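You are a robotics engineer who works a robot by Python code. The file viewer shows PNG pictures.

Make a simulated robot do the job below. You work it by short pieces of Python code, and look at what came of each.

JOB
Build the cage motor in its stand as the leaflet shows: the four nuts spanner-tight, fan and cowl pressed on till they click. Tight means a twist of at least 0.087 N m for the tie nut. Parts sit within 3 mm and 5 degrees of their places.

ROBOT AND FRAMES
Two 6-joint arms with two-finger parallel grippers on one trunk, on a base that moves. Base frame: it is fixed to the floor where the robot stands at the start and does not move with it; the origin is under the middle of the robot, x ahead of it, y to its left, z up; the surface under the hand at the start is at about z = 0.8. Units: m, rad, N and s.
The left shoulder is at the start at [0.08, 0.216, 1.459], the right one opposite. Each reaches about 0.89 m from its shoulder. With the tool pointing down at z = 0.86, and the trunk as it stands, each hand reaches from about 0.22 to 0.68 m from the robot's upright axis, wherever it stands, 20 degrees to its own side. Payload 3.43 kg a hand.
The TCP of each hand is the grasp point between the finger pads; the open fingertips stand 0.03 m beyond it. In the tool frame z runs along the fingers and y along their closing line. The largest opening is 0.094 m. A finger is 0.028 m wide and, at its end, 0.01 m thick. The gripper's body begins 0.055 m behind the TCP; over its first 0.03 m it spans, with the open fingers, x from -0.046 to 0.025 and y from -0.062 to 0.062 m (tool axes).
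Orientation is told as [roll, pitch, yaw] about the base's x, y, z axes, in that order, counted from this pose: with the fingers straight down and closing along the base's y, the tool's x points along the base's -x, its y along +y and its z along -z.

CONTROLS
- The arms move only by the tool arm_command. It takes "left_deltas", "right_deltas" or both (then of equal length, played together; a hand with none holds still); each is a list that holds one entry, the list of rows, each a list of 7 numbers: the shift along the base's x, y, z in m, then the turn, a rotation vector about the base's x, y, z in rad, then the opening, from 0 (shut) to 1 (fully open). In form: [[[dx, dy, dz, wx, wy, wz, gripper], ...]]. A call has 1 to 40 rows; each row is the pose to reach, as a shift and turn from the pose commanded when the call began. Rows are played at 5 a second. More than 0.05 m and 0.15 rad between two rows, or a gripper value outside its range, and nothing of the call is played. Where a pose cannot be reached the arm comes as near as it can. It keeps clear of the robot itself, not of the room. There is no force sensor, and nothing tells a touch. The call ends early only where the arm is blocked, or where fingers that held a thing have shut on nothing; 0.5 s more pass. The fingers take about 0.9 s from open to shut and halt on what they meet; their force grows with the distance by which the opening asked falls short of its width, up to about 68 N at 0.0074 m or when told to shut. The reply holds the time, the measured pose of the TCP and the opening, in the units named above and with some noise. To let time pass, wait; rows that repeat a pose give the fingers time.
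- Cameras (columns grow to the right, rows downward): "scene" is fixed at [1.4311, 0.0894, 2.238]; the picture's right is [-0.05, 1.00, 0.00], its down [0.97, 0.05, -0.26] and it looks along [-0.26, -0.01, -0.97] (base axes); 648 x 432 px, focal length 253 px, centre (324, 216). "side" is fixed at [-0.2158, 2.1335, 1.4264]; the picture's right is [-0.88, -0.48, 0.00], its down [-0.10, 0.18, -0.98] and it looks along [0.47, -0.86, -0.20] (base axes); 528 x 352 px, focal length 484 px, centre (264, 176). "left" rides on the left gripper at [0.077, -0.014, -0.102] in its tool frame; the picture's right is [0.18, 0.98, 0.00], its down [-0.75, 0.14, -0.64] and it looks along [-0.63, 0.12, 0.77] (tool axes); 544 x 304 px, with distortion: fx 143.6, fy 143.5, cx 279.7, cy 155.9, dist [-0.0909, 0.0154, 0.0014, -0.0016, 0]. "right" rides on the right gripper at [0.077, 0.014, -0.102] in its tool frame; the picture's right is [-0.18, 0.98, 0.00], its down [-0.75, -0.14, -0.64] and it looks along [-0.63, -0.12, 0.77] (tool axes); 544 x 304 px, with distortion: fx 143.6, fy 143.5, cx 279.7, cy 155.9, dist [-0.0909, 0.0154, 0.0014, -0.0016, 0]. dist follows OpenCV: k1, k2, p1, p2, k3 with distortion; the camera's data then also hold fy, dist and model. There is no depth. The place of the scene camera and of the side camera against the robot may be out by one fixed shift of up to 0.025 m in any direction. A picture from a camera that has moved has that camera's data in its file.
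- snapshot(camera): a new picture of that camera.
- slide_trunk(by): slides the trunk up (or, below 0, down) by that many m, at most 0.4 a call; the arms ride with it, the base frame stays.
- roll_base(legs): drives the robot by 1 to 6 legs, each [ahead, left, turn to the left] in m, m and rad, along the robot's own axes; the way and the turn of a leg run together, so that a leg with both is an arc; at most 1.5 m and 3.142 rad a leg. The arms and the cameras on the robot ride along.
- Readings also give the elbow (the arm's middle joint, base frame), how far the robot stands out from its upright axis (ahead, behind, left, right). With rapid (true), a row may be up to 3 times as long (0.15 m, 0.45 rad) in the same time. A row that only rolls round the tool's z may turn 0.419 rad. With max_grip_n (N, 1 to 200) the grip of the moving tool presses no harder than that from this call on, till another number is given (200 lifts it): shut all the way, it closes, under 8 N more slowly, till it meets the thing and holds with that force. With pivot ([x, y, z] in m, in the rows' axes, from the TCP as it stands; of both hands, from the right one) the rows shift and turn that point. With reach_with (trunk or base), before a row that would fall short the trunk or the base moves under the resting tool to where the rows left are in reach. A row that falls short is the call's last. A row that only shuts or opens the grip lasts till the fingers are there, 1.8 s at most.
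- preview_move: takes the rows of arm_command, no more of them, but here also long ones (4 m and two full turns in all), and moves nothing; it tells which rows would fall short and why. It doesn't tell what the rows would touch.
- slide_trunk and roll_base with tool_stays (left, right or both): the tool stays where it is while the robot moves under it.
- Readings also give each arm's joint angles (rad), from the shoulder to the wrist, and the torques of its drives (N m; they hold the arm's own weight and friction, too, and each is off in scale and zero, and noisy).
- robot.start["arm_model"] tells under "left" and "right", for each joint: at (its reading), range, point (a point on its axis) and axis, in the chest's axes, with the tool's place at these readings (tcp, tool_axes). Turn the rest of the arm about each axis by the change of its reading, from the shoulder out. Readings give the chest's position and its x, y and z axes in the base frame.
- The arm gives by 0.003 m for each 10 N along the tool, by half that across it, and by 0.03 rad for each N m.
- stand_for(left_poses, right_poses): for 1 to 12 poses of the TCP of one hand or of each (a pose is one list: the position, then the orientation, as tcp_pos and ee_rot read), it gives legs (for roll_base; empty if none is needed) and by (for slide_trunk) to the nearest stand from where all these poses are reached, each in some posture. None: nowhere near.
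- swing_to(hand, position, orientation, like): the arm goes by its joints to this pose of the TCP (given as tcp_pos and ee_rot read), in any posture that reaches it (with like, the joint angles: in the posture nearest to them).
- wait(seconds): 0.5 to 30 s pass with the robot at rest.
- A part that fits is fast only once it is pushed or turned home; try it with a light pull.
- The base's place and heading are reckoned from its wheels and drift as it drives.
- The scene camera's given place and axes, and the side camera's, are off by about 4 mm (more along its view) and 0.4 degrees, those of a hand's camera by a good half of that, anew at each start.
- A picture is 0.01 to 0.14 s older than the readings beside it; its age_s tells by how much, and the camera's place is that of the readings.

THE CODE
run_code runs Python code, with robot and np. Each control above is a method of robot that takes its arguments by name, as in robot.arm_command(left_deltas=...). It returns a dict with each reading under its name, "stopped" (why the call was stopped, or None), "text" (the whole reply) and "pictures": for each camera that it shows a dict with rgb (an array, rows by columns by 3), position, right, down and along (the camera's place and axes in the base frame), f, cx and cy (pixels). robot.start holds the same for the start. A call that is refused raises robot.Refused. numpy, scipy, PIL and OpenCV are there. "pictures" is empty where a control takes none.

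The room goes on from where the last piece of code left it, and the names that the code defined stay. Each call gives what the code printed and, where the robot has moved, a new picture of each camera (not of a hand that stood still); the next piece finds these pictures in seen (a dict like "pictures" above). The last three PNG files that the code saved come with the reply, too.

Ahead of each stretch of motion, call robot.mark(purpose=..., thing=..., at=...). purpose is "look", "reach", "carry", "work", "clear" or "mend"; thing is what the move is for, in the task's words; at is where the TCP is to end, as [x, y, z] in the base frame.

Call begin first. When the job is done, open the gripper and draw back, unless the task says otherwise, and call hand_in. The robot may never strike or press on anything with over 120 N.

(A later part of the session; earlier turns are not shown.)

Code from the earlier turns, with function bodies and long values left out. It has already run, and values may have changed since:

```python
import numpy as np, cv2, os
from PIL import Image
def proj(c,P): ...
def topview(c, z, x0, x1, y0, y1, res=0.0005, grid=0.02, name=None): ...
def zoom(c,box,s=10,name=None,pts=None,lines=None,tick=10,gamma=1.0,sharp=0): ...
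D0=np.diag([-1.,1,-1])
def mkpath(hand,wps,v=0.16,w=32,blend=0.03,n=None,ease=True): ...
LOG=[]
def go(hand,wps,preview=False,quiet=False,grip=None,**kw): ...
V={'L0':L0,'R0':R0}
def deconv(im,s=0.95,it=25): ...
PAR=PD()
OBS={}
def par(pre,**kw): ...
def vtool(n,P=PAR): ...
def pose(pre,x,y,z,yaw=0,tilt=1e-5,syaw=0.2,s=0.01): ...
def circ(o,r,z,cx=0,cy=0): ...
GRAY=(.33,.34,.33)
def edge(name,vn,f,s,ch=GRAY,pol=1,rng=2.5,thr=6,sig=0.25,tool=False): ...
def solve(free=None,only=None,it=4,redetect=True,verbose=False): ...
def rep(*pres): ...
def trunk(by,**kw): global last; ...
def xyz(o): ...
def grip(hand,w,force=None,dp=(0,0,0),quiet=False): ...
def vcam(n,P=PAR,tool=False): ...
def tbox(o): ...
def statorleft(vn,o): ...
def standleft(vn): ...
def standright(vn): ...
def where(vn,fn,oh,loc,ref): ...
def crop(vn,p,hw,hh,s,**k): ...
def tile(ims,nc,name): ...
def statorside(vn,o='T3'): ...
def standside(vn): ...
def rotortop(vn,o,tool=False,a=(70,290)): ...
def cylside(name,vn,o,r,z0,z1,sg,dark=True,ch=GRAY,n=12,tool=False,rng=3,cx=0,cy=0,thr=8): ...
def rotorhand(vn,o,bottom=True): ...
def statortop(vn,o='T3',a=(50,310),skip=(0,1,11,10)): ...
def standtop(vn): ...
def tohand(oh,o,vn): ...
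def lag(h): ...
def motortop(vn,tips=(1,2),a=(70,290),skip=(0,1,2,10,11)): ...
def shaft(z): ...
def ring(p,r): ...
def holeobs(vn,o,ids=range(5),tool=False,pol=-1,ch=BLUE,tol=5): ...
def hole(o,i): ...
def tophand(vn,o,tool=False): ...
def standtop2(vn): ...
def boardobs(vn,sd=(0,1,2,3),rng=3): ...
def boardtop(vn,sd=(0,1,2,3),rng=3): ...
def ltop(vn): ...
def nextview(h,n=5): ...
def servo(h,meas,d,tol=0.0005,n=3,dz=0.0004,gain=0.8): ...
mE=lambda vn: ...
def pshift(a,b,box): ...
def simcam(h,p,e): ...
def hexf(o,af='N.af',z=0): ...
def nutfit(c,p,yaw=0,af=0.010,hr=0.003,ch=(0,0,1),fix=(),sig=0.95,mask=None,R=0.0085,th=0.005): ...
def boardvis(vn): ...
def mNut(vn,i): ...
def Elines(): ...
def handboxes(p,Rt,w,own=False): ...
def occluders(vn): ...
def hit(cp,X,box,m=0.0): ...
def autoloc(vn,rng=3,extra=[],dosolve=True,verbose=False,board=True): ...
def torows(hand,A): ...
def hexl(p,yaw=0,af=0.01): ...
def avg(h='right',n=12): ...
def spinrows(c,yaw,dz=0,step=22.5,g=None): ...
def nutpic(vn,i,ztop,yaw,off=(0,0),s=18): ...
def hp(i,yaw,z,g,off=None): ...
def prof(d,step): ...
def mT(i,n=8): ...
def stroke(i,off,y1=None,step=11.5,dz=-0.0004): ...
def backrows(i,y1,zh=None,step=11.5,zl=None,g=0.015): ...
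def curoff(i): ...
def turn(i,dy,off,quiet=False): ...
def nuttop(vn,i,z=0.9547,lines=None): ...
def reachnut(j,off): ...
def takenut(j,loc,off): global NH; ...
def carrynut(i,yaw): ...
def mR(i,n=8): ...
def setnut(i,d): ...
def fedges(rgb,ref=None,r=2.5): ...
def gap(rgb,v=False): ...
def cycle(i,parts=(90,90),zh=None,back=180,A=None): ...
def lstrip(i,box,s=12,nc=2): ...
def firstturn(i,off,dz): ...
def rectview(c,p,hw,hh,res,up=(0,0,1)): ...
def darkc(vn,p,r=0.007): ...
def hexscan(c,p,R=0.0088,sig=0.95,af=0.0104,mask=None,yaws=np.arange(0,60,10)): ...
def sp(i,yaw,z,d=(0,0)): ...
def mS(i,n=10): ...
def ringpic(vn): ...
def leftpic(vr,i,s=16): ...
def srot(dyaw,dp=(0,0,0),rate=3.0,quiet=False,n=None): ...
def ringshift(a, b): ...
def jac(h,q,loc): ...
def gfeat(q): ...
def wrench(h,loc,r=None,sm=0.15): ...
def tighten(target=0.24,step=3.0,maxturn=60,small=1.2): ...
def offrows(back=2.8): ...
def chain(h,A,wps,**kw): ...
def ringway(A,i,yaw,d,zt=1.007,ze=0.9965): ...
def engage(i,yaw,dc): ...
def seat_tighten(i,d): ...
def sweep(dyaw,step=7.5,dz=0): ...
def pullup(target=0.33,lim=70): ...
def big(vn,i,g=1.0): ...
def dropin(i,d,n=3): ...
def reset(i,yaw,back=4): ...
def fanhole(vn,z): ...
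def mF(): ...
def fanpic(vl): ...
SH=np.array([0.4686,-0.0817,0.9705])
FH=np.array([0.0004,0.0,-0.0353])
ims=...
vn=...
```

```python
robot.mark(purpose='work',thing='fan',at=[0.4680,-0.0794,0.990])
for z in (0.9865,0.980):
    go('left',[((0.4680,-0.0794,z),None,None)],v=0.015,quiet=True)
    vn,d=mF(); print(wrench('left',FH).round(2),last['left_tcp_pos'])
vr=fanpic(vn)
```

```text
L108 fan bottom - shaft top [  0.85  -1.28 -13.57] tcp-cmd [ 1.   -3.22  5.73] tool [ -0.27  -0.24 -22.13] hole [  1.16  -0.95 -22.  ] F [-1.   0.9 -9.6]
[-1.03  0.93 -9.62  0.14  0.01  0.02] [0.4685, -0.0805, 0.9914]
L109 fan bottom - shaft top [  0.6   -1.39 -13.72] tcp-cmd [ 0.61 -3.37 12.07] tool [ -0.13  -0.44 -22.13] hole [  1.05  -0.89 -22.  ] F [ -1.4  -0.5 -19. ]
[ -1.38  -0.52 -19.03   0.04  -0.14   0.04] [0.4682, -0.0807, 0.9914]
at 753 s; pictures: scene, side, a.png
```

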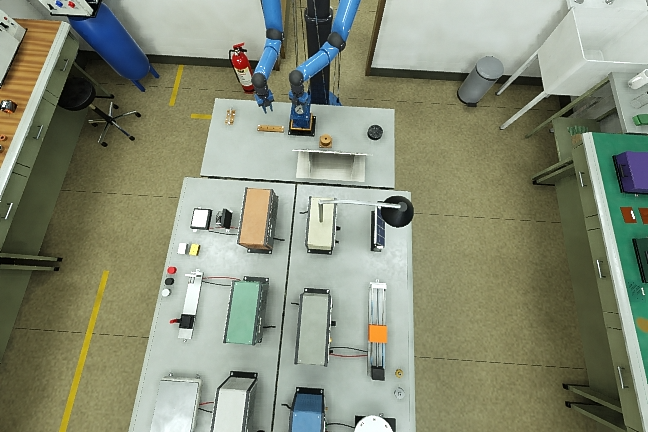

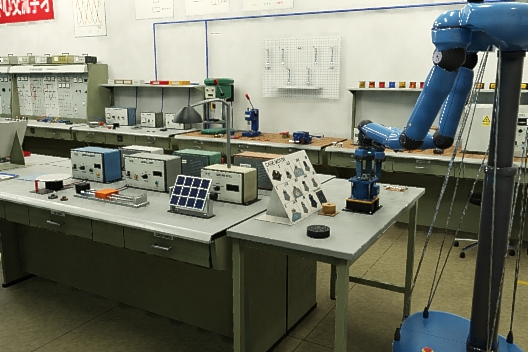

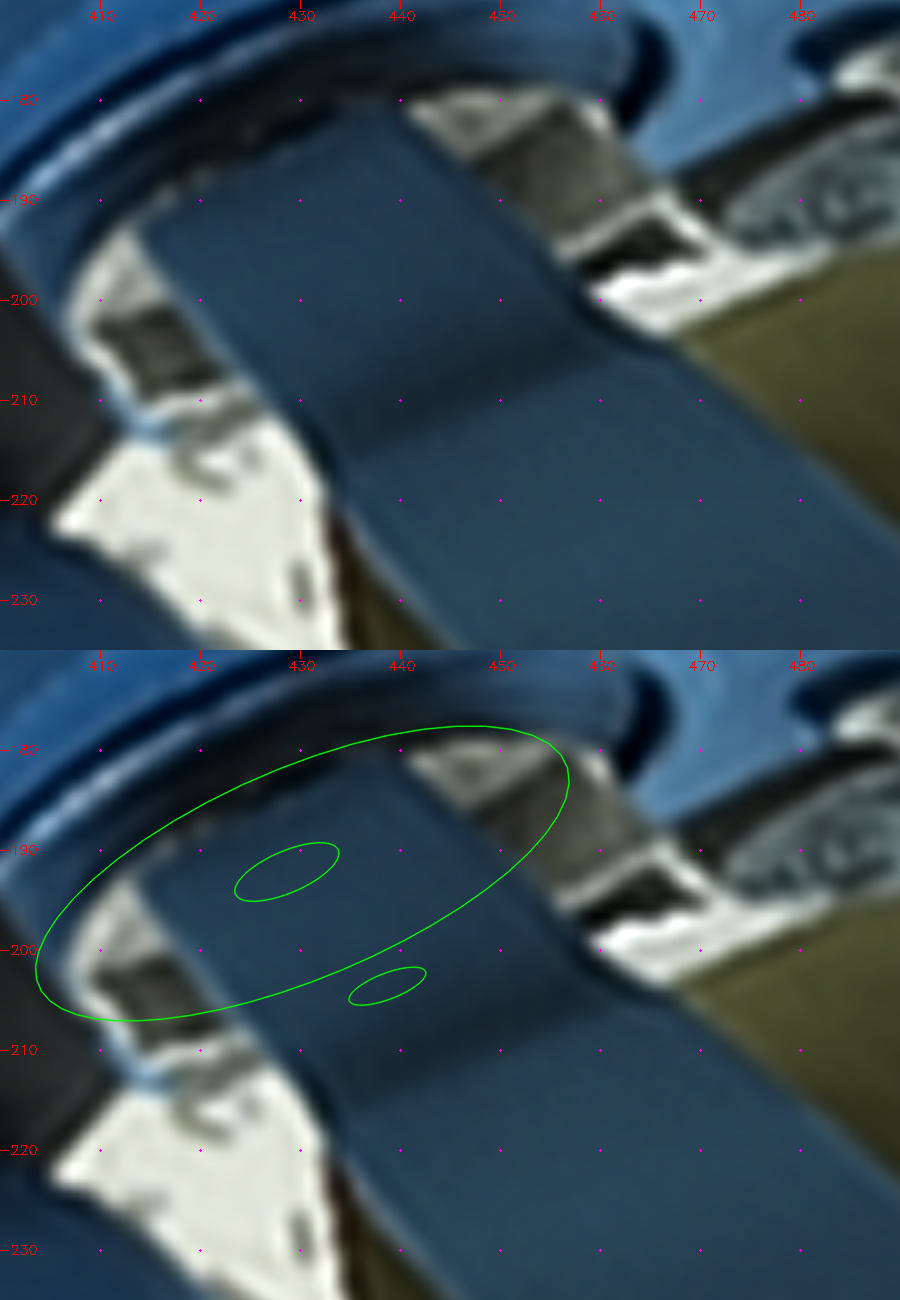

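```python
ims=[]
for i in (104,105,106,107,108,109,100,101):
    vn='L%d'%i
    c=vcam(vn,tool='H'); c['rgb']=deconv(c['rgb'],it=25)
    X,Y=np.meshgrid(np.arange(-0.014,0.014,0.00008),np.arange(-0.014,0.014,0.00008))
    u=proj(c,np.stack([Y+0.0004,X,np.full_like(X,-0.022)],-1)).astype(np.float32)
    im=cv2.remap(c['rgb'],u[...,0],u[...,1],cv2.INTER_CUBIC); cv2.putText(im,vn,(5,15),0,.5,(255,0,0),1); cv2.drawMarker(im,(175,175),(255,0,0),cv2.MARKER_CROSS,8,1)
    ims.append(im)
tile(ims,4,'a.png')
```

```text
at 753 s; pictures: a.png
```

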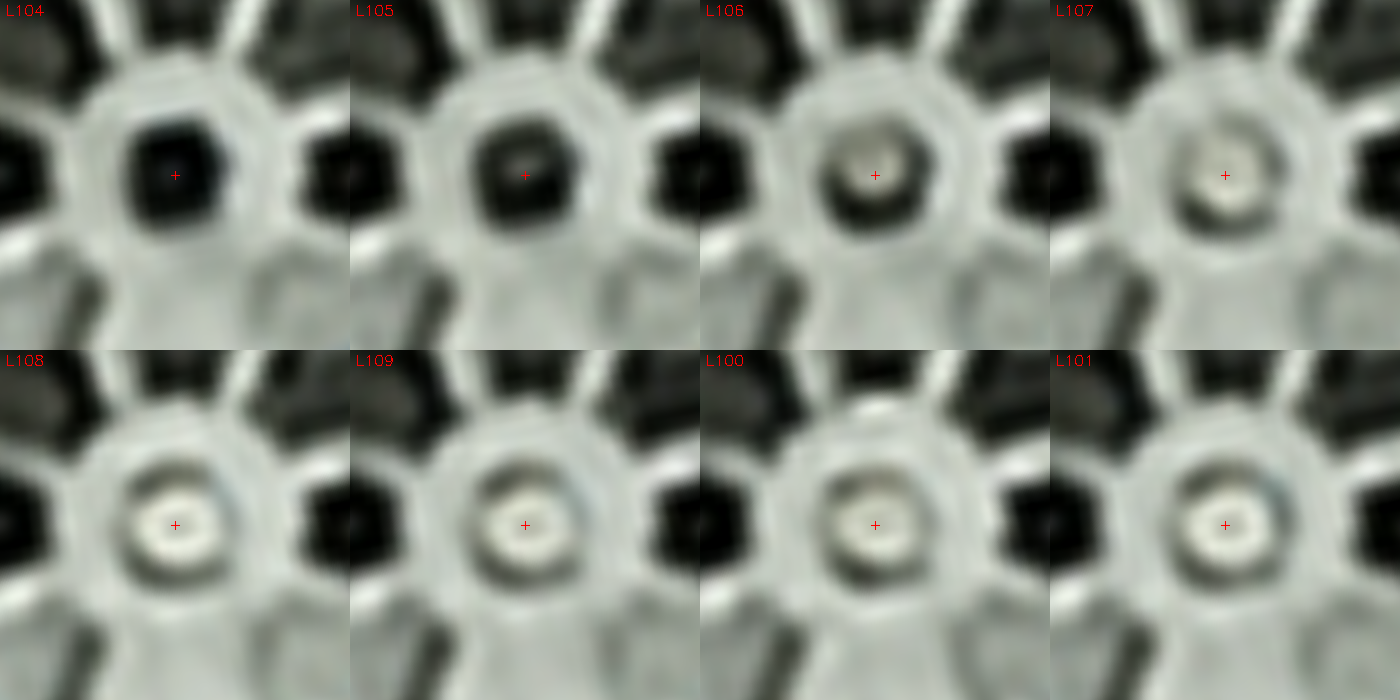

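```python
def hubpic(L,name='a.png'):
    ims=[]
    for vn in L:
        c=vcam(vn,tool='H'); c['rgb']=deconv(c['rgb'],it=25)
        X,Y=np.meshgrid(np.arange(-0.014,0.014,0.00008),np.arange(-0.014,0.014,0.00008))
        u=proj(c,np.stack([Y+0.0004,X,np.full_like(X,-0.022)],-1)).astype(np.float32)
        im=cv2.remap(c['rgb'],u[...,0],u[...,1],cv2.INTER_CUBIC); cv2.putText(im,vn,(5,15),0,.5,(255,0,0),1); cv2.drawMarker(im,(175,175),(255,0,0),cv2.MARKER_CROSS,8,1)
        ims.append(im)
    tile(ims,4,name)
robot.mark(purpose='work',thing='fan',at=[0.4680,-0.0796,0.992])
go('left',[((0.4682,-0.0798,0.9915),None,None)],v=0.015,quiet=True)
vn,d=mF(); print(wrench('left',FH).round(2),last['left_tcp_pos'])
hubpic(['L106','L107','L109',vn])
```

```text
L110 fan bottom - shaft top [  1.07  -1.   -13.66] tcp-cmd [ 1.11 -2.51  0.64] tool [ -0.37  -0.14 -22.1 ] hole [  1.21  -0.95 -22.  ] F [-2.   2.7  5.1]
[-2.04  2.73  5.11  0.18 -0.03 -0.03] [0.4689, -0.0802, 0.9914]
at 755 s; pictures: scene, side, a.png
```

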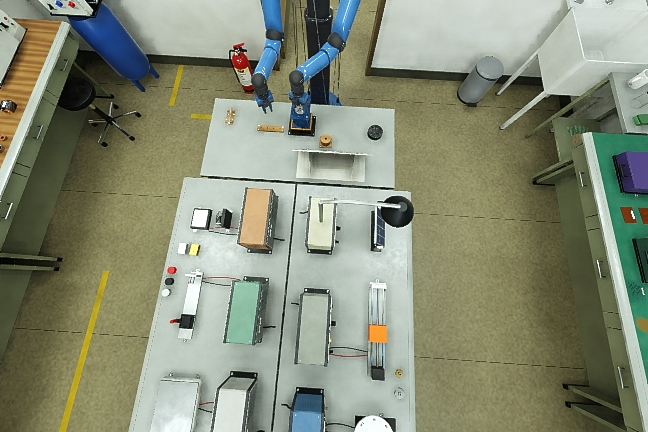

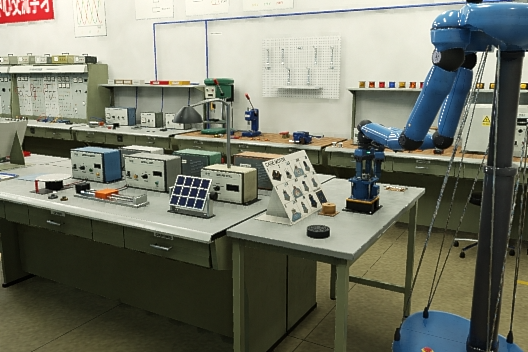

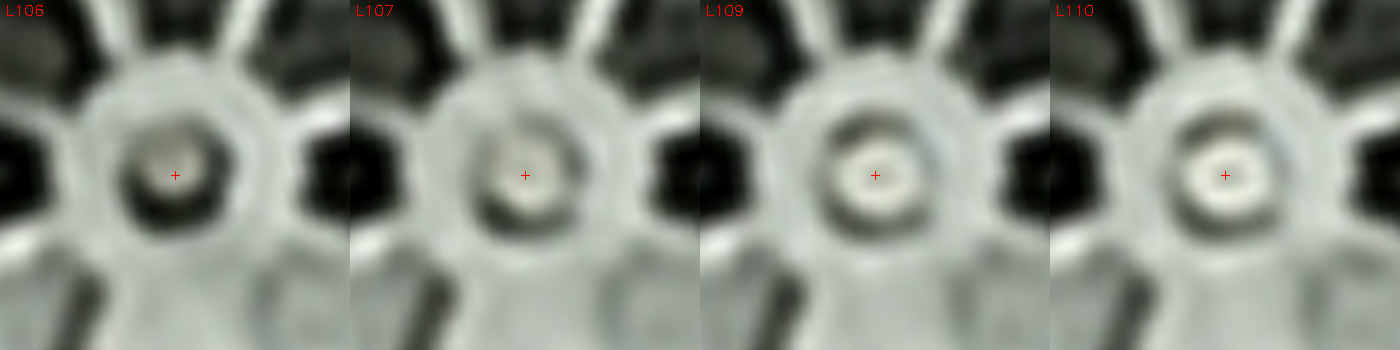

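```python
go('left',[((0.4686,-0.0802,0.9928),None,None)],v=0.01,quiet=True)
vn,d=mF(); print(wrench('left',FH).round(2),last['left_tcp_pos'])
hubpic(['L107','L109','L110',vn])
```

```text
L111 fan bottom - shaft top [  1.44  -1.23 -13.54] tcp-cmd [ 1.17 -2.42 -0.54] tool [ -0.3    0.07 -22.06] hole [  1.25  -0.97 -22.  ] F [-0.3  1.9  5.3]
[-0.34  1.9   5.28  0.15  0.06  0.1 ] [0.47, -0.0804, 0.9926]
at 755 s; pictures: scene, side, a.png
```

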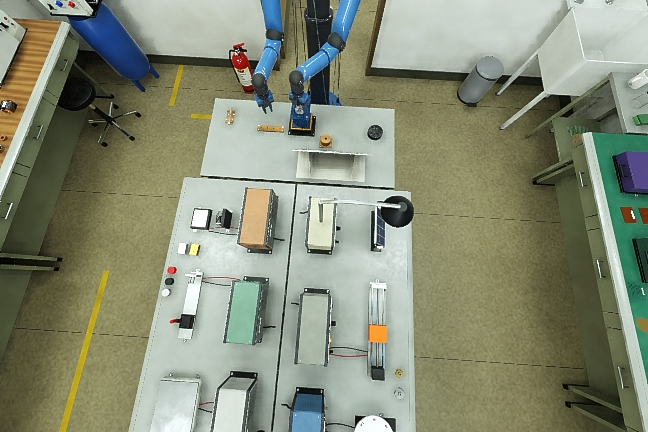

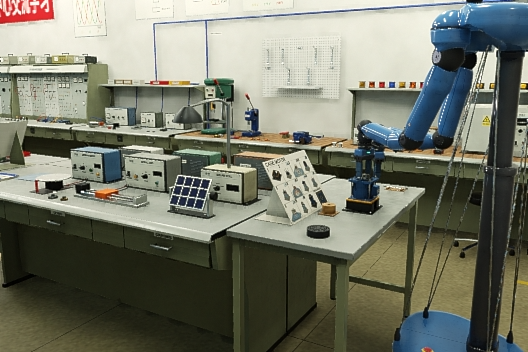

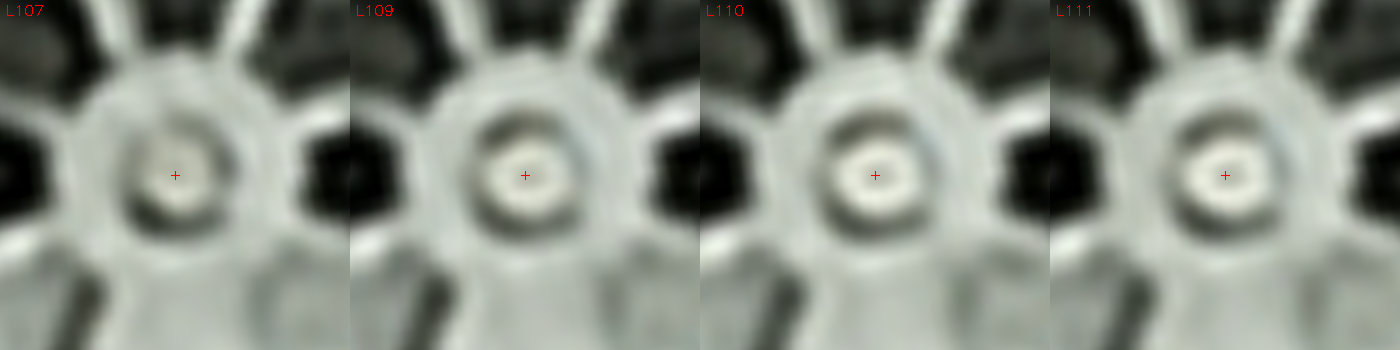

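```python
CW=np.array([0.505,0.378,0.835])
cands=[]
for vn in V:
    if vn[0] not in 'LR' or 'hand' not in V[vn]: continue
    try: c=vcam(vn)
    except Exception as ex: continue
    u=proj(c,CW); dd=c['position']-CW; D=np.linalg.norm(dd)
    if 5<u[0]<540 and 5<u[1]<300 and D<0.45:
        cands.append((vn,round(float(D),3),round(np.degrees(np.arcsin(dd[2]/D))),u.round().tolist()))
print(cands)
ims=[]
for vn in ['L43','L44','L45','L85','L90','L93']:
    c=vcam(vn); c['rgb']=deconv(c['rgb'],it=15); im=rectview(c,CW-[0,0,0.017],0.07,0.06,0.0003).copy(); im=(255*(im/255.)**0.55).astype(np.uint8); cv2.putText(im,vn,(5,15),0,.5,(255,0,0),1); ims.append(im)
tile(ims,3,'a.png')
print([k for k in PAR if k.startswith('C')])
```

```text
[('L0', 0.401, 41, [414.0, 116.0]), ('L2', 0.389, 41, [384.0, 144.0]), ('L3', 0.334, 28, [413.0, 176.0]), ('L4', 0.389, 41, [384.0, 143.0]), ('L5', 0.39, 41, [384.0, 144.0]), ('L6', 0.39, 41, [384.0, 144.0]), ('L7', 0.389, 41, [384.0, 143.0]), ('L8', 0.389, 41, [384.0, 144.0]), ('L9', 0.358, 35, [397.0, 158.0]), ('L10', 0.333, 26, [425.0, 136.0]), ('L12', 0.396, 42, [380.0, 141.0]), ('L13', 0.397, 42, [380.0, 141.0]), ('L14', 0.396, 42, [381.0, 141.0]), ('L15', 0.395, 42, [381.0, 141.0]), ('L16', 0.395, 42, [381.0, 141.0]), ('L17', 0.396, 42, [380.0, 141.0]), ('L18', 0.384, 35, [482.0, 80.0]), ('L19', 0.369, 31, [508.0, 86.0]), ('L20', 0.369, 31, [509.0, 86.0]), ('L26', 0.352, 19, [414.0, 210.0]), ('L27', 0.345, 17, [421.0, 220.0]), ('L32', 0.265, 29, [376.0, 189.0]), ('L33', 0.276, 33, [371.0, 180.0]), ('L45', 0.338, 48, [392.0, 106.0]), ('L46', 0.338, 48, [392.0, 106.0]), ('L47', 0.338, 48, [392.0, 106.0]), ('L48', 0.338, 48, [391.0, 106.0]), ('L49', 0.338, 48, [391.0, 106.0]), ('L50', 0.338, 48, [392.0, 105.0]), ('L51', 0.338, 48, [391.0, 106.0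]), ('L52', 0.338, 48, [392.0, 106.0]), ('L53', 0.338, 48, [392.0, 106.0]), ('L54', 0.338, 48, [391.0, 106.0]), ('L55', 0.339, 48, [392.0, 106.0]), ('L56', 0.339, 48, [392.0, 106.0]), ('L57', 0.338, 48, [392.0, 106.0]), ('L58', 0.339, 48, [392.0, 106.0]), ('L59', 0.338, 48, [392.0, 106.0]), ('L60', 0.337, 48, [392.0, 106.0]), ('L61', 0.338, 48, [392.0, 106.0]), ('L62', 0.338, 48, [392.0, 106.0]), ('L63', 0.338, 48, [391.0, 105.0]), ('L64', 0.338, 48, [392.0, 106.0]), ('L65', 0.339, 48, [392.0, 106.0]), ('L66', 0.338, 48, [392.0, 106.0]), ('L67', 0.339, 48, [392.0, 106.0]), ('L68', 0.338, 48, [392.0, 106.0]), ('L69', 0.338, 48, [392.0, 106.0]), ('L70', 0.338, 48, [392.0, 106.0]), ('L71', 0.338, 48, [392.0, 106.0]), ('L72', 0.338, 48, [392.0, 106.0]), ('L73', 0.338, 48, [392.0, 106.0]), ('L74', 0.338, 48, [392.0, 105.0]), ('L75', 0.338, 48, [392.0, 106.0]), ('L76', 0.338, 48, [392.0, 105.0]), ('L77', 0.338, 48, [392.0, 106.0]), ('L78', 0.338, 48, [392.0, 106.0]), ('L79', 0.338, 48, [392.0, 106.0]), ('L80', 0.338, 48, [393.0, 106.0]), ('L81', 0.338, 48, [393.0, 106.0]), ('L82', 0.339, 48, [391.0, 106.0]), ('L83', 0.338, 48, [392.0, 105.0]), ('L84', 0.338, 48, [392.0, 106.0]), ('L85', 0.338, 48, [391.0, 106.0]), ('L86', 0.338, 48, [391.0, 106.0]), ('L87', 0.338, 48, [391.0, 106.0]), ('L88', 0.338, 48, [391.0, 106.0]), ('L89', 0.338, 48, [391.0, 106.0]), ('L90', 0.229, 34, [529.0, 48.0])]
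[]
at 755 s; pictures: a.png
```

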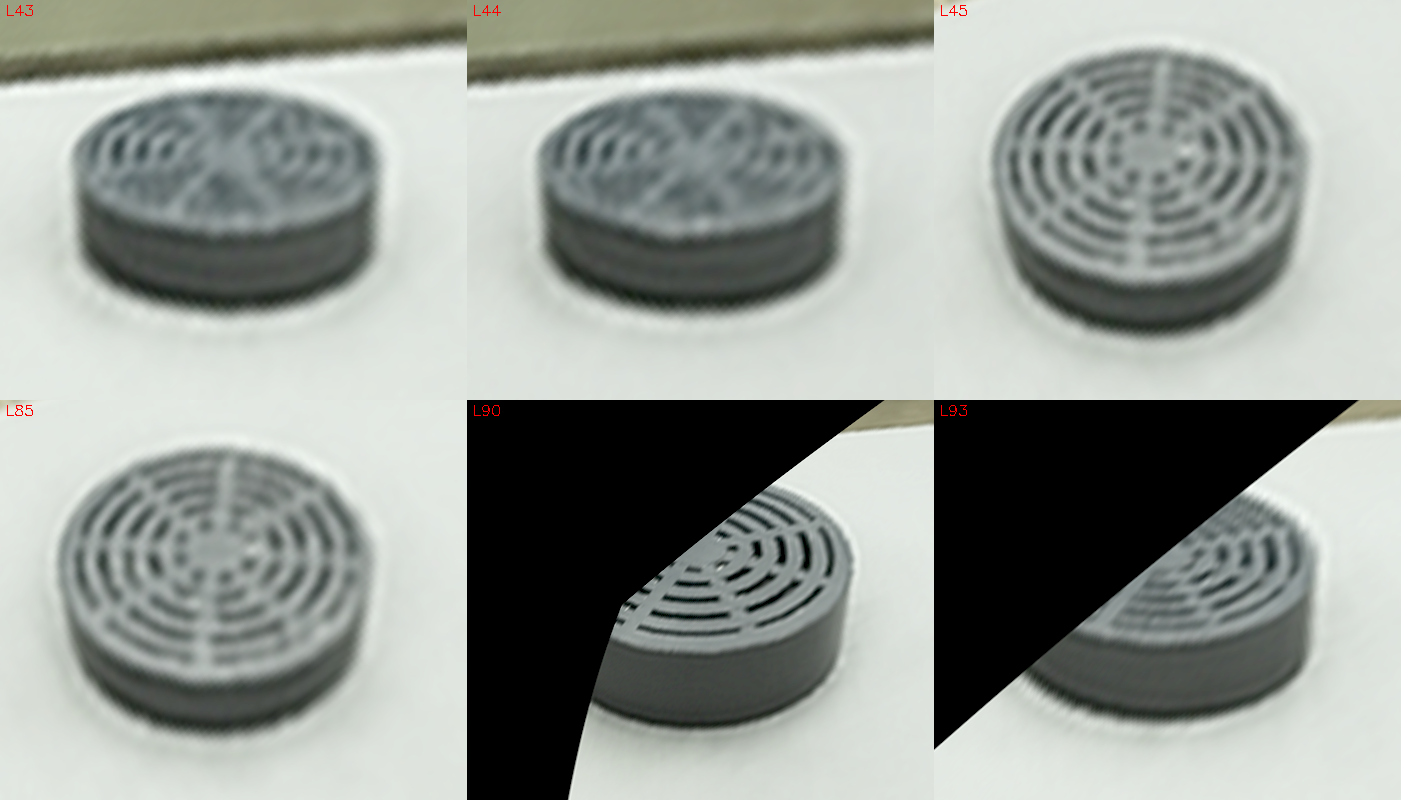

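```python
print(sorted(set(k.split('.')[0] for k in PAR if not k.startswith('v'))))
for p in ['F0','F','T','E','E1','G']:
    rep(p)
ims=[]
for vn in ['L0','L3','L10','L19','L27','L32','L33','L45','L90','L91','L92','L111']:
    c=vcam(vn); im=rectview(c,CW-[0,0,0.017],0.07,0.06,0.0004).copy(); im=(255*(im/255.)**0.7).astype(np.uint8); cv2.putText(im,vn,(5,15),0,.5,(255,0,0),1); ims.append(im)
tile(ims,4,'a.png')
```

```text
['B', 'B0', 'B1', 'B2', 'B3', 'B4', 'B5', 'BH', 'D', 'D0', 'E', 'E0', 'E1', 'EH', 'F', 'G', 'G1', 'G2', 'G3', 'G5', 'GG', 'GH', 'GH2', 'GH3', 'GL', 'GL2', 'N', 'N0', 'R', 'R0', 'R1', 'R2', 'R2t', 'RH', 'S', 'S0', 'T', 'T0', 'T1', 'T2', 'T3', 'TH', 'armL', 'cam', 'mleft', 'mright', 'ps1']
F0 
F e=0.16(0.06) hx=13.79(0.06) z=29.58(0.29) hz=-54.72(0.42) hxx=22.90(0.39) s1=21.86(0.20) s2=39.73(0.31) sz=-63.25(0.38)
T ro=49.48(0.04) ri=42.41(0.04) h=80.38(0.31) bw=22.30(0.08) bx=74.26(0.07) bz=-20.45(0.25) wr=31.58(0.04) wz=-7.56(0.06) wa=1.84(2.01)
E hs=55.90(0.07) rs=43.86(0.06) th=11.29(0.22) co=43.00(0.00) ci=40.00(0.00) ch=4.00(0.00) hr=4.00(0.00) cr=7.00(0.00) cz=-0.72(0.18)
E1 x=468.50(0.24) y=-81.88(0.14) z=950.07(0.13) c=-1.49(0.14) th=10.42(0.36)
G ro=16.00(0.00) ri=6.48(0.05) h=10.00(0.00) oo=13.62(0.03) oi=7.88(0.03)
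at 755 s; pictures: a.png
```

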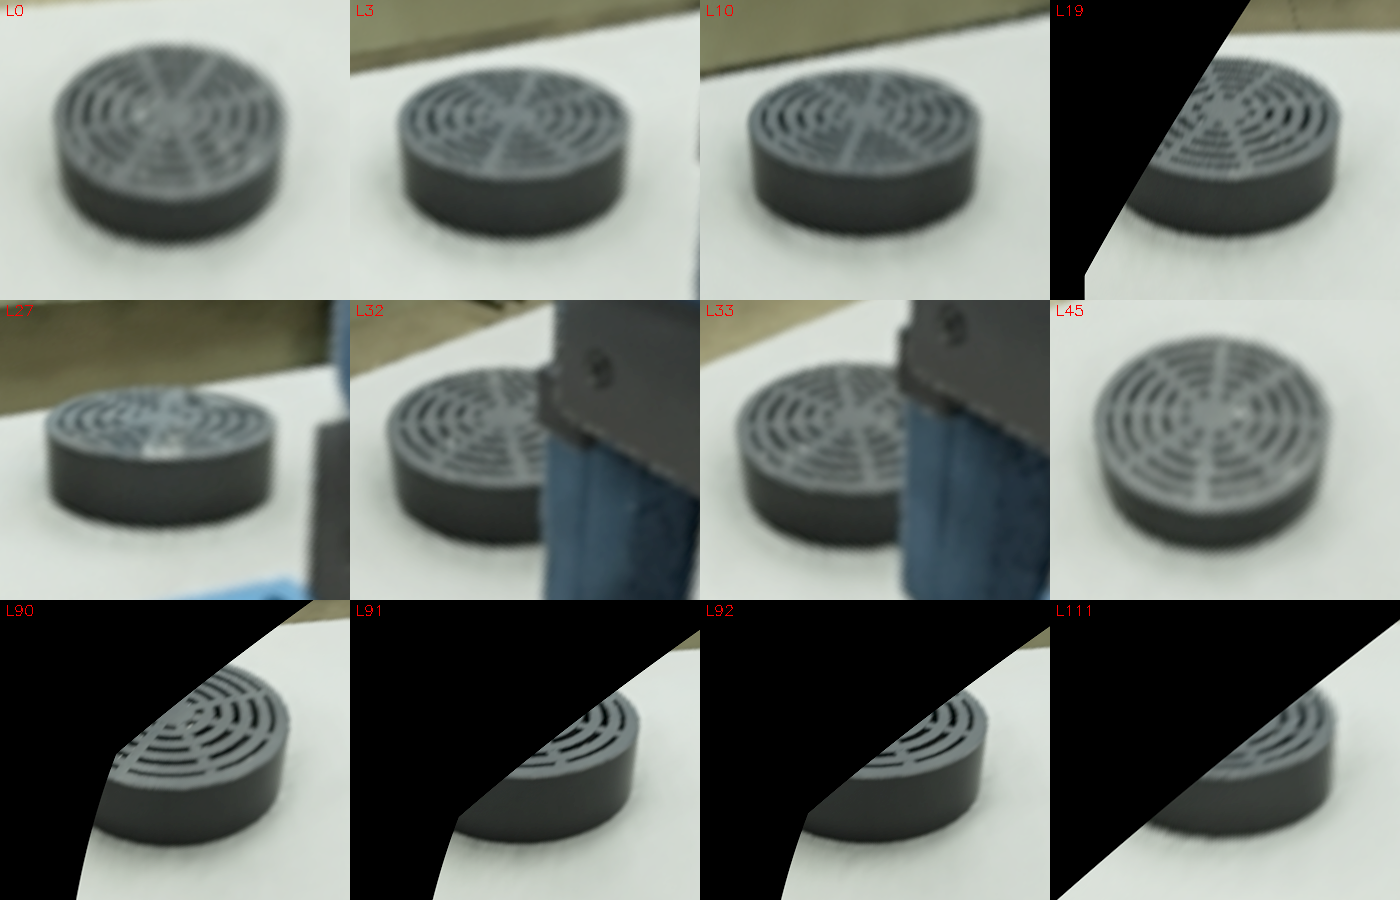

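```python
pose('C0',0.504,0.378,0.833,0,syaw=1e-5); par('C',r=(0.0455,0.005),h=(0.027,0.005))
def cowlobs(vn,o='C0',rng=3,tool=False,occ=True,bottom=True):
    c=vcam(vn,tool=tool); cp=c['position']-xyz(o); a0=np.arctan2(cp[1],cp[0])/(2*np.pi); rr=np.hypot(*cp[:2]); HB=occluders(vn) if (occ and not tool) else handboxes(np.zeros(3),D0,V[vn]['rd']['left_opening'],True) if occ else []
    ha=np.arccos(min(1,PAR['C.r']/rr))/(2*np.pi)
    def add(name,f,s,pol,thr=6):
        X=f(PAR,s); u=proj(c,X); ok=(u[:,0]>6)&(u[:,0]<537)&(u[:,1]>6)&(u[:,1]<297)
        for b in HB: ok&=~hit(c['position'],X,b,0.004)
        OBS.pop(vn+':'+name,None)
        if ok.sum()>2: edge(name,vn,f,s[ok],GRAY,pol,rng,thr,tool=tool)
    add(o+'far',circ(o,'C.r',0),a0+np.linspace(ha+.01,1-ha-.01,40),-1)
    if ha>0.05:
        add(o+'near',circ(o,'C.r',0),a0+np.linspace(-ha,ha,24)*0.7,1,3)
        if bottom: add(o+'bot',circ(o,'C.r',lambda P:-P['C.h']),a0+np.linspace(-ha,ha,28)*0.92,-1)
VS=['L0','L3','L10','L19','L27','L33','L43','L45','L85','L90','L91','L111']
for vn in VS: cowlobs(vn,rng=4)
solve(free=['C0.','C.'],only=[':C0'],it=5); rep('C0','C')
for vn in VS: cowlobs(vn,rng=2.5)
solve(free=['C0.','C.'],only=[':C0'],it=5,verbose=True); rep('C0','C')
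ims=[]
for vn in VS:
    c=vcam(vn); u=proj(c,xyz('C0')-[0,0,.013]); L=[ring(xyz('C0'),PAR['C.r']),ring(xyz('C0')-[0,0,PAR['C.h']],PAR['C.r'])]; u=np.clip(u,50,[494,254])
    ims.append(zoom(c,(u[0]-50,u[1]-40,u[0]+50,u[1]+40),4,lines=L,tick=0)[:316,:396])
tile(ims,4,'a.png')
```

```text
Traceback (most recent call last):
  File "code196", line 15, in <module>
    for vn in VS: cowlobs(vn,rng=4)
                  ~~~~~~~^^^^^^^^^^
  File "code196", line 3, in cowlobs
    c=vcam(vn,tool=tool); cp=c['position']-xyz(o); a0=np.arctan2(cp[1],cp[0])/(2*np.pi); rr=np.hypot(*cp[:2]); HB=occluders(vn) if (occ and not tool) else handboxes(np.zeros(3),D0,V[vn]['rd']['left_opening'],True) if occ else []
                                                                                                                  ~~~~~~~~~^^^^
  File "code86", line 10, in occluders
    c=V[vn]; h=c['hand']; o='left' if h=='right' else 'right'; rd=c['rd']
                                                                  ~^^^^^^
KeyError: 'rd'
at 755 s; pictures: none, as the robot has not moved
```

```python
_occ=occluders
def occluders(vn):
    return _occ(vn) if 'rd' in V[vn] else handboxes(*vtool(vn),0.06,True)
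for vn in VS: cowlobs(vn,rng=4)
solve(free=['C0.','C.'],only=[':C0'],it=5); rep('C0','C')
for vn in VS: cowlobs(vn,rng=2.5)
solve(free=['C0.','C.'],only=[':C0'],it=5,verbose=True); rep('C0','C')
def cowlshow(VS,name='a.png'):
    ims=[]
    for vn in VS:
        c=vcam(vn); u=proj(c,xyz('C0')-[0,0,.013]); L=[ring(xyz('C0'),PAR['C.r']),ring(xyz('C0')-[0,0,PAR['C.h']],PAR['C.r'])]; u=np.clip(u,50,[494,254]).astype(int)
        ims.append(zoom(c,(u[0]-50,u[1]-40,u[0]+50,u[1]+40),4,lines=L,tick=0))
    tile(ims,4,name)
cowlshow(VS)
```

```text
C0 x=505.83(0.05) y=389.75(0.11) z=828.56(0.08)
C r=47.24(0.03) h=29.88(0.06)
L0:C0far n40 0.46; L0:C0near n23 0.36; L0:C0bot n28 0.38; L3:C0far n28 0.21; L3:C0near n22 0.30; L3:C0bot n28 0.20; L10:C0far n40 0.17; L10:C0near n24 0.36; L10:C0bot n28 0.24; L19:C0far n20 0.37; L19:C0near n19 0.77; L19:C0bot n24 0.81; L27:C0far n4 0.40; L27:C0near n11 0.29; L27:C0bot n13 0.18; L33:C0far n13 0.23; L33:C0near n11 0.22; L33:C0bot n13 0.43; L43:C0far n40 0.30; L43:C0near n23 0.32; L43:C0bot n28 0.10; L45:C0far n40 0.36; L45:C0near n24 0.19; L45:C0bot n28 0.40; L85:C0far n40 0.27; L85:C0near n24 0.28; L85:C0bot n28 0.22; L90:C0far n13 0.45; L90:C0near n17 0.51; L90:C0bot n21 0.21; L91:C0far n7 0.68; L91:C0near n13 0.68; L91:C0bot n20 0.33; L111:C0far n6 0.39; L111:C0near n12 0.50; L111:C0bot n20 0.22
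C0 x=505.80(0.05) y=389.77(0.11) z=828.59(0.08)
C r=47.22(0.03) h=29.96(0.06)
at 755 s; pictures: a.png
```

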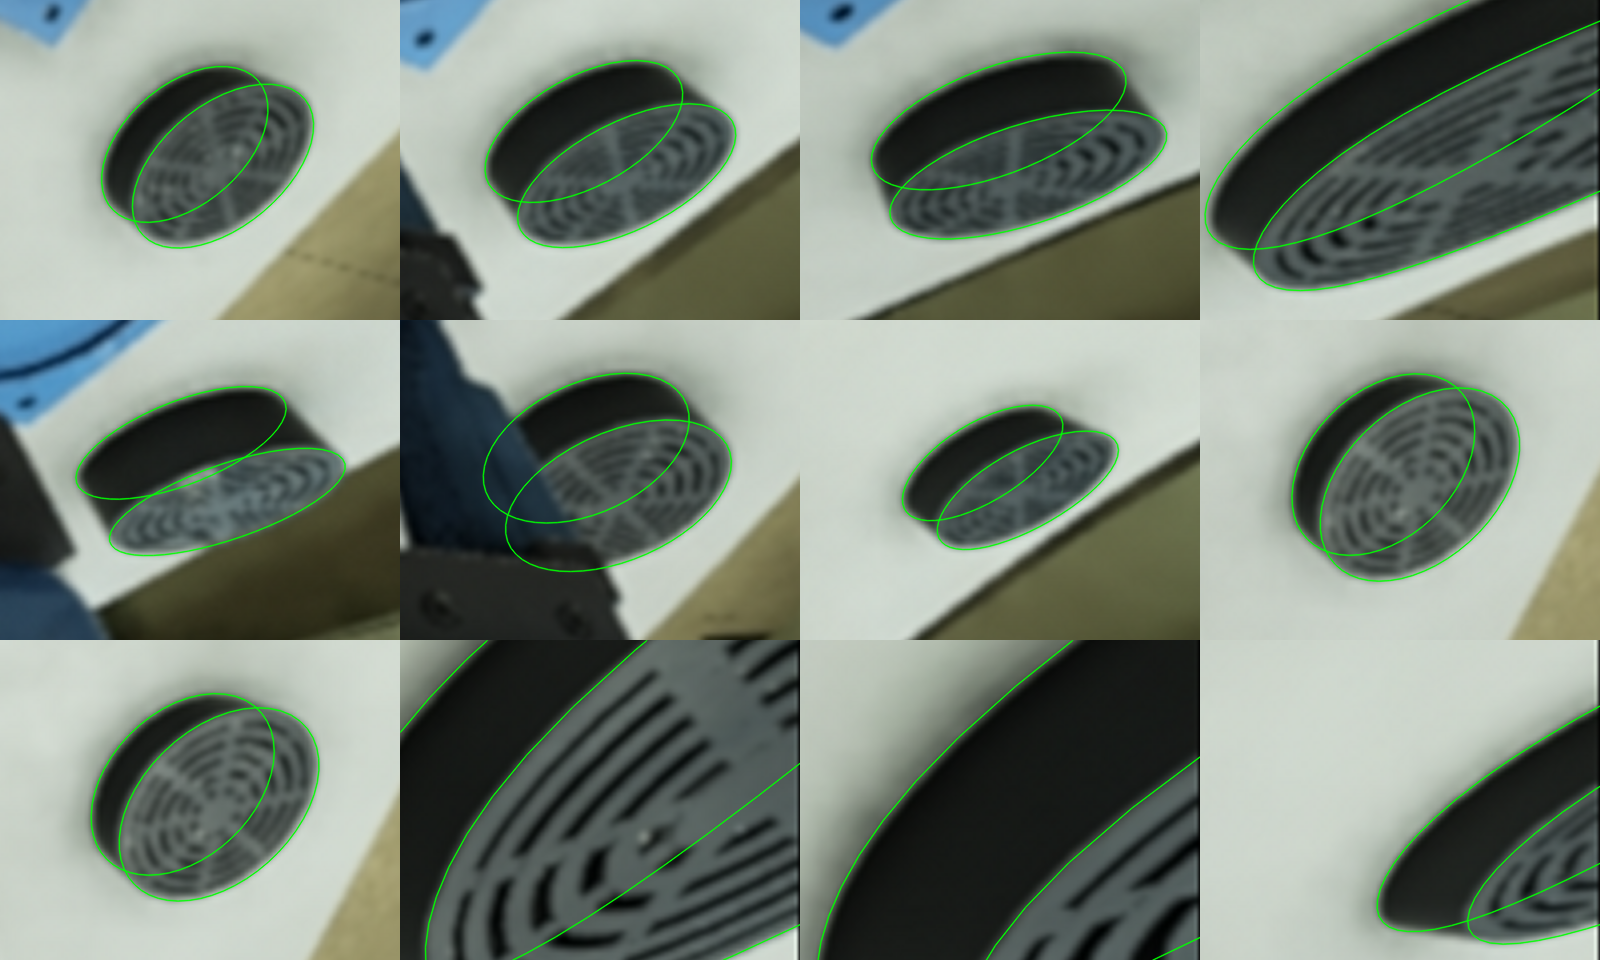

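```python
print(max(r['left_opening'] for c,r in LOG),max(r['right_opening'] for c,r in LOG),robot.start['left_opening'],robot.start['right_opening'])
C=xyz('C0'); ims=[]
for vn in ['L45','L85','L90','L33']:
    c=vcam(vn); c['rgb']=deconv(c['rgb'],it=15); im=topview(c,C[2],C[0]-.055,C[0]+.055,C[1]-.055,C[1]+.055,0.00025,0); ims.append((255*(np.array(im)/255.)**0.6).astype(np.uint8))
    a=np.radians(np.arange(0,360,1.)); rr=np.arange(0.018,0.042,0.0005); X=C+np.stack([rr[:,None]*np.cos(a),rr[:,None]*np.sin(a),0*rr[:,None]*a],-1); u=proj(c,X).astype(np.float32)
    g=cv2.remap(c['rgb'].mean(2).astype(np.float32),u[...,0],u[...,1],cv2.INTER_CUBIC).mean(0); z=(g*np.exp(1j*8*a)).sum(); print(vn,'spoke',np.degrees(np.angle(z))/8)
tile(ims,4,'a.png')
c=vcam('L104'); c['rgb']=deconv(c['rgb'],it=15); im=zoom(c,(300,120,510,280),6,tick=0); Image.fromarray(im[::-1,::-1]).save('b.png')
import os; print(sorted(os.listdir('.'))[:50])
```

```text
0.0941 0.094 0.0941 0.094
L45 spoke 7.481712243159055
L85 spoke 7.651799172688916
L90 spoke 7.259388862529126
L33 spoke 7.555603959523346
['.link', '.mark', '.new', '.shown', 'a.png', 'b.png', 'c.png', 'now.json', 'pics', 'printed.txt']
at 755 s; pictures: a.png, b.png
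```

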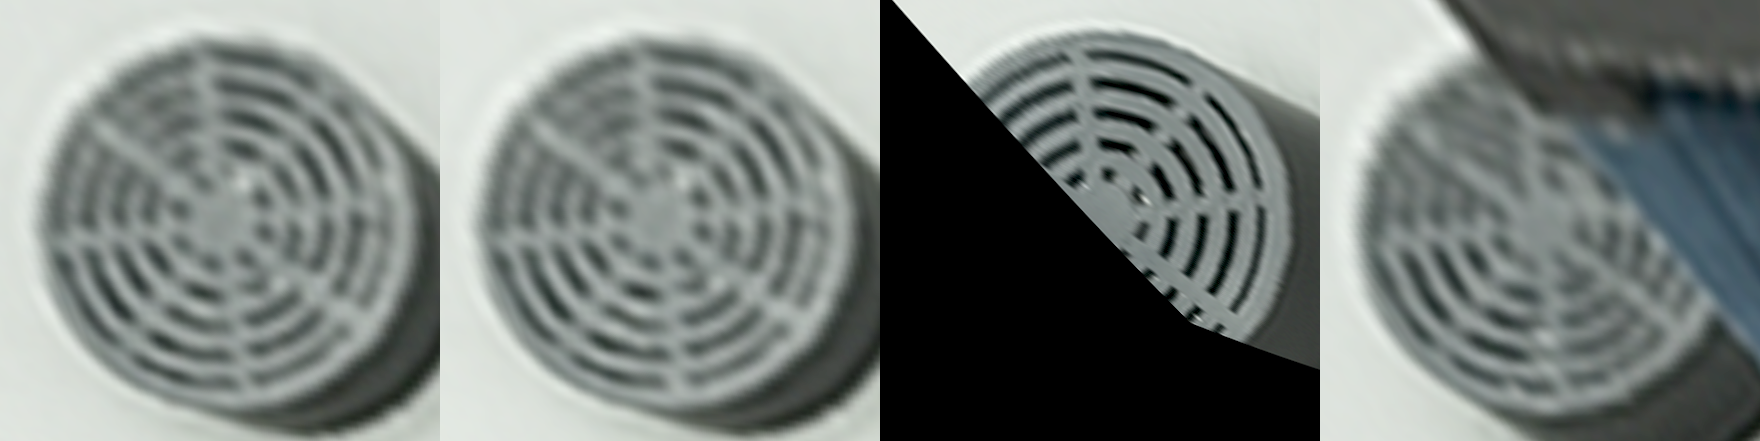

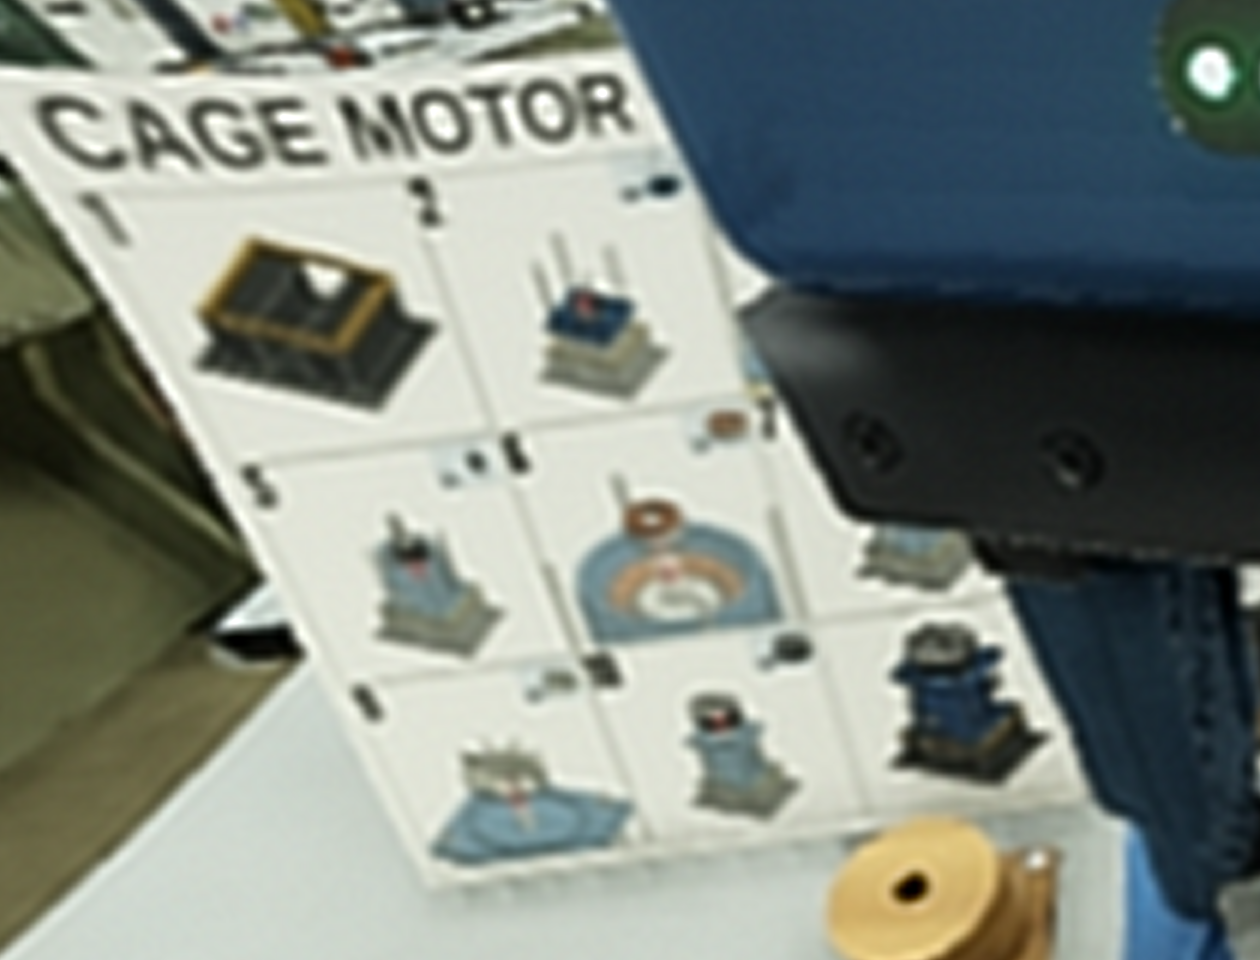

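```python
rep('armL')
C=xyz('C0'); e=np.array([np.cos(np.radians(7.5)),np.sin(np.radians(7.5)),0]); hov=C-0.024*e+[0,0.001,0.046]
wps=[((0.4686,-0.0802,1.035),None,0.075),((0.476,0.04,1.035),(0,0,-13),0.094),((hov[0],hov[1]-0.02,0.93),(0,0,7.5),0.094),(hov,(0,0,7.5),0.094)]
P=mkpath('left',wps,v=0.18); print(len(P)); print(np.round(P,3))
```

```text
armL x=0.71(0.20) y=-0.49(0.18) z=-0.18(0.19)
21
[[  0.469  -0.08    0.995   0.      0.    -22.3     0.043]
 [  0.469  -0.08    1.002   0.      0.    -22.3     0.172]
 [  0.469  -0.08    1.013   0.      0.    -22.3     0.378]
 [  0.469  -0.08    1.024   0.      0.    -22.294   0.596]
 [  0.469  -0.073   1.033   0.      0.    -21.723   0.781]
 [  0.471  -0.042   1.035   0.      0.    -19.353   0.862]
 [  0.473  -0.007   1.035   0.      0.    -16.624   0.921]
 [  0.475   0.028   1.034   0.      0.    -13.927   0.977]
 [  0.476   0.063   1.028   0.      0.    -11.588   0.999]
 [  0.477   0.096   1.017   0.      0.     -9.475   1.   ]
 [  0.478   0.13    1.006   0.      0.     -7.368   1.   ]
 [  0.478   0.164   0.995   0.      0.     -5.261   1.   ]
 [  0.479   0.197   0.985   0.      0.     -3.154   1.   ]
 [  0.48    0.231   0.974   0.      0.     -1.047   1.   ]
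 [  0.48    0.265   0.963   0.      0.      1.06    1.   ]
 [  0.481   0.298   0.952   0.      0.      3.167   1.   ]
 [  0.481   0.332   0.941   0.      0.      5.272   1.   ]
 [  0.482   0.363   0.927   0.      0.      7.081   1.   ]
 [  0.482   0.378   0.901   0.      0.      7.494   1.   ]
 [  0.482   0.385   0.881   0.      0.      7.5     1.   ]
 [  0.482   0.388   0.875   0.      0.      7.5     1.   ]]
at 755 s; pictures: none, as the robot has not moved
```

```python
robot.mark(purpose='clear',thing='fan',at=[0.4686,-0.0802,0.9928])
grip('left',0.068)
assert last['left_opening']>0.065
vn=nextview('left',6); autoloc(vn)
robot.mark(purpose='reach',thing='cowl',at=hov.tolist())
go('left',wps,v=0.18)
vn=nextview('left',12); vr=nextview('right',16); autoloc(vr)
c=vcam(vr); c['rgb']=deconv(c['rgb'],it=15); b=np.r_[SH[:2]+[.0007,-.0007],0.9568]
tile([zoom(c,(390,150,500,225),9,lines=L) for L in (None,[ring(b,0.03),ring(b+[0,0,.0135],0.03)])],1,'a.png')
c=vcam(vn); zoom(c,(180,50,380,200),6,'b.png',lines=[ring(xyz('C0'),PAR['C.r']),ring(xyz('C0')-[0,0,PAR['C.h']],PAR['C.r'])],gamma=0.6); print(vn,vr)
```

```text
t 755.9 left cmd [ 0.4686 -0.0802  0.9928] [  0.    0.  -22.3] | d [ 0.1 -0.1  3.3] dfk [-1.5  1.   0.8] drot [-0.06  0.08  0.17] open 0.0676 tau [-0.39, 17.31, -0.47, 5.58, -0.03, -0.28, 0.14]
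t 760.0 left cmd [0.482  0.3876 0.8746] [0.  0.  7.5] | d [ 0.5 -0.   1.9] dfk [0.8 1.1 3.2] drot [-0.17  0.12  0.02] open 0.0936 tau [-0.69, 14.23, -1.15, 6.38, -0.02, -0.17, 0.11]
L113 R193
at 760 s; pictures: scene, left, side, a.png, b.png
```

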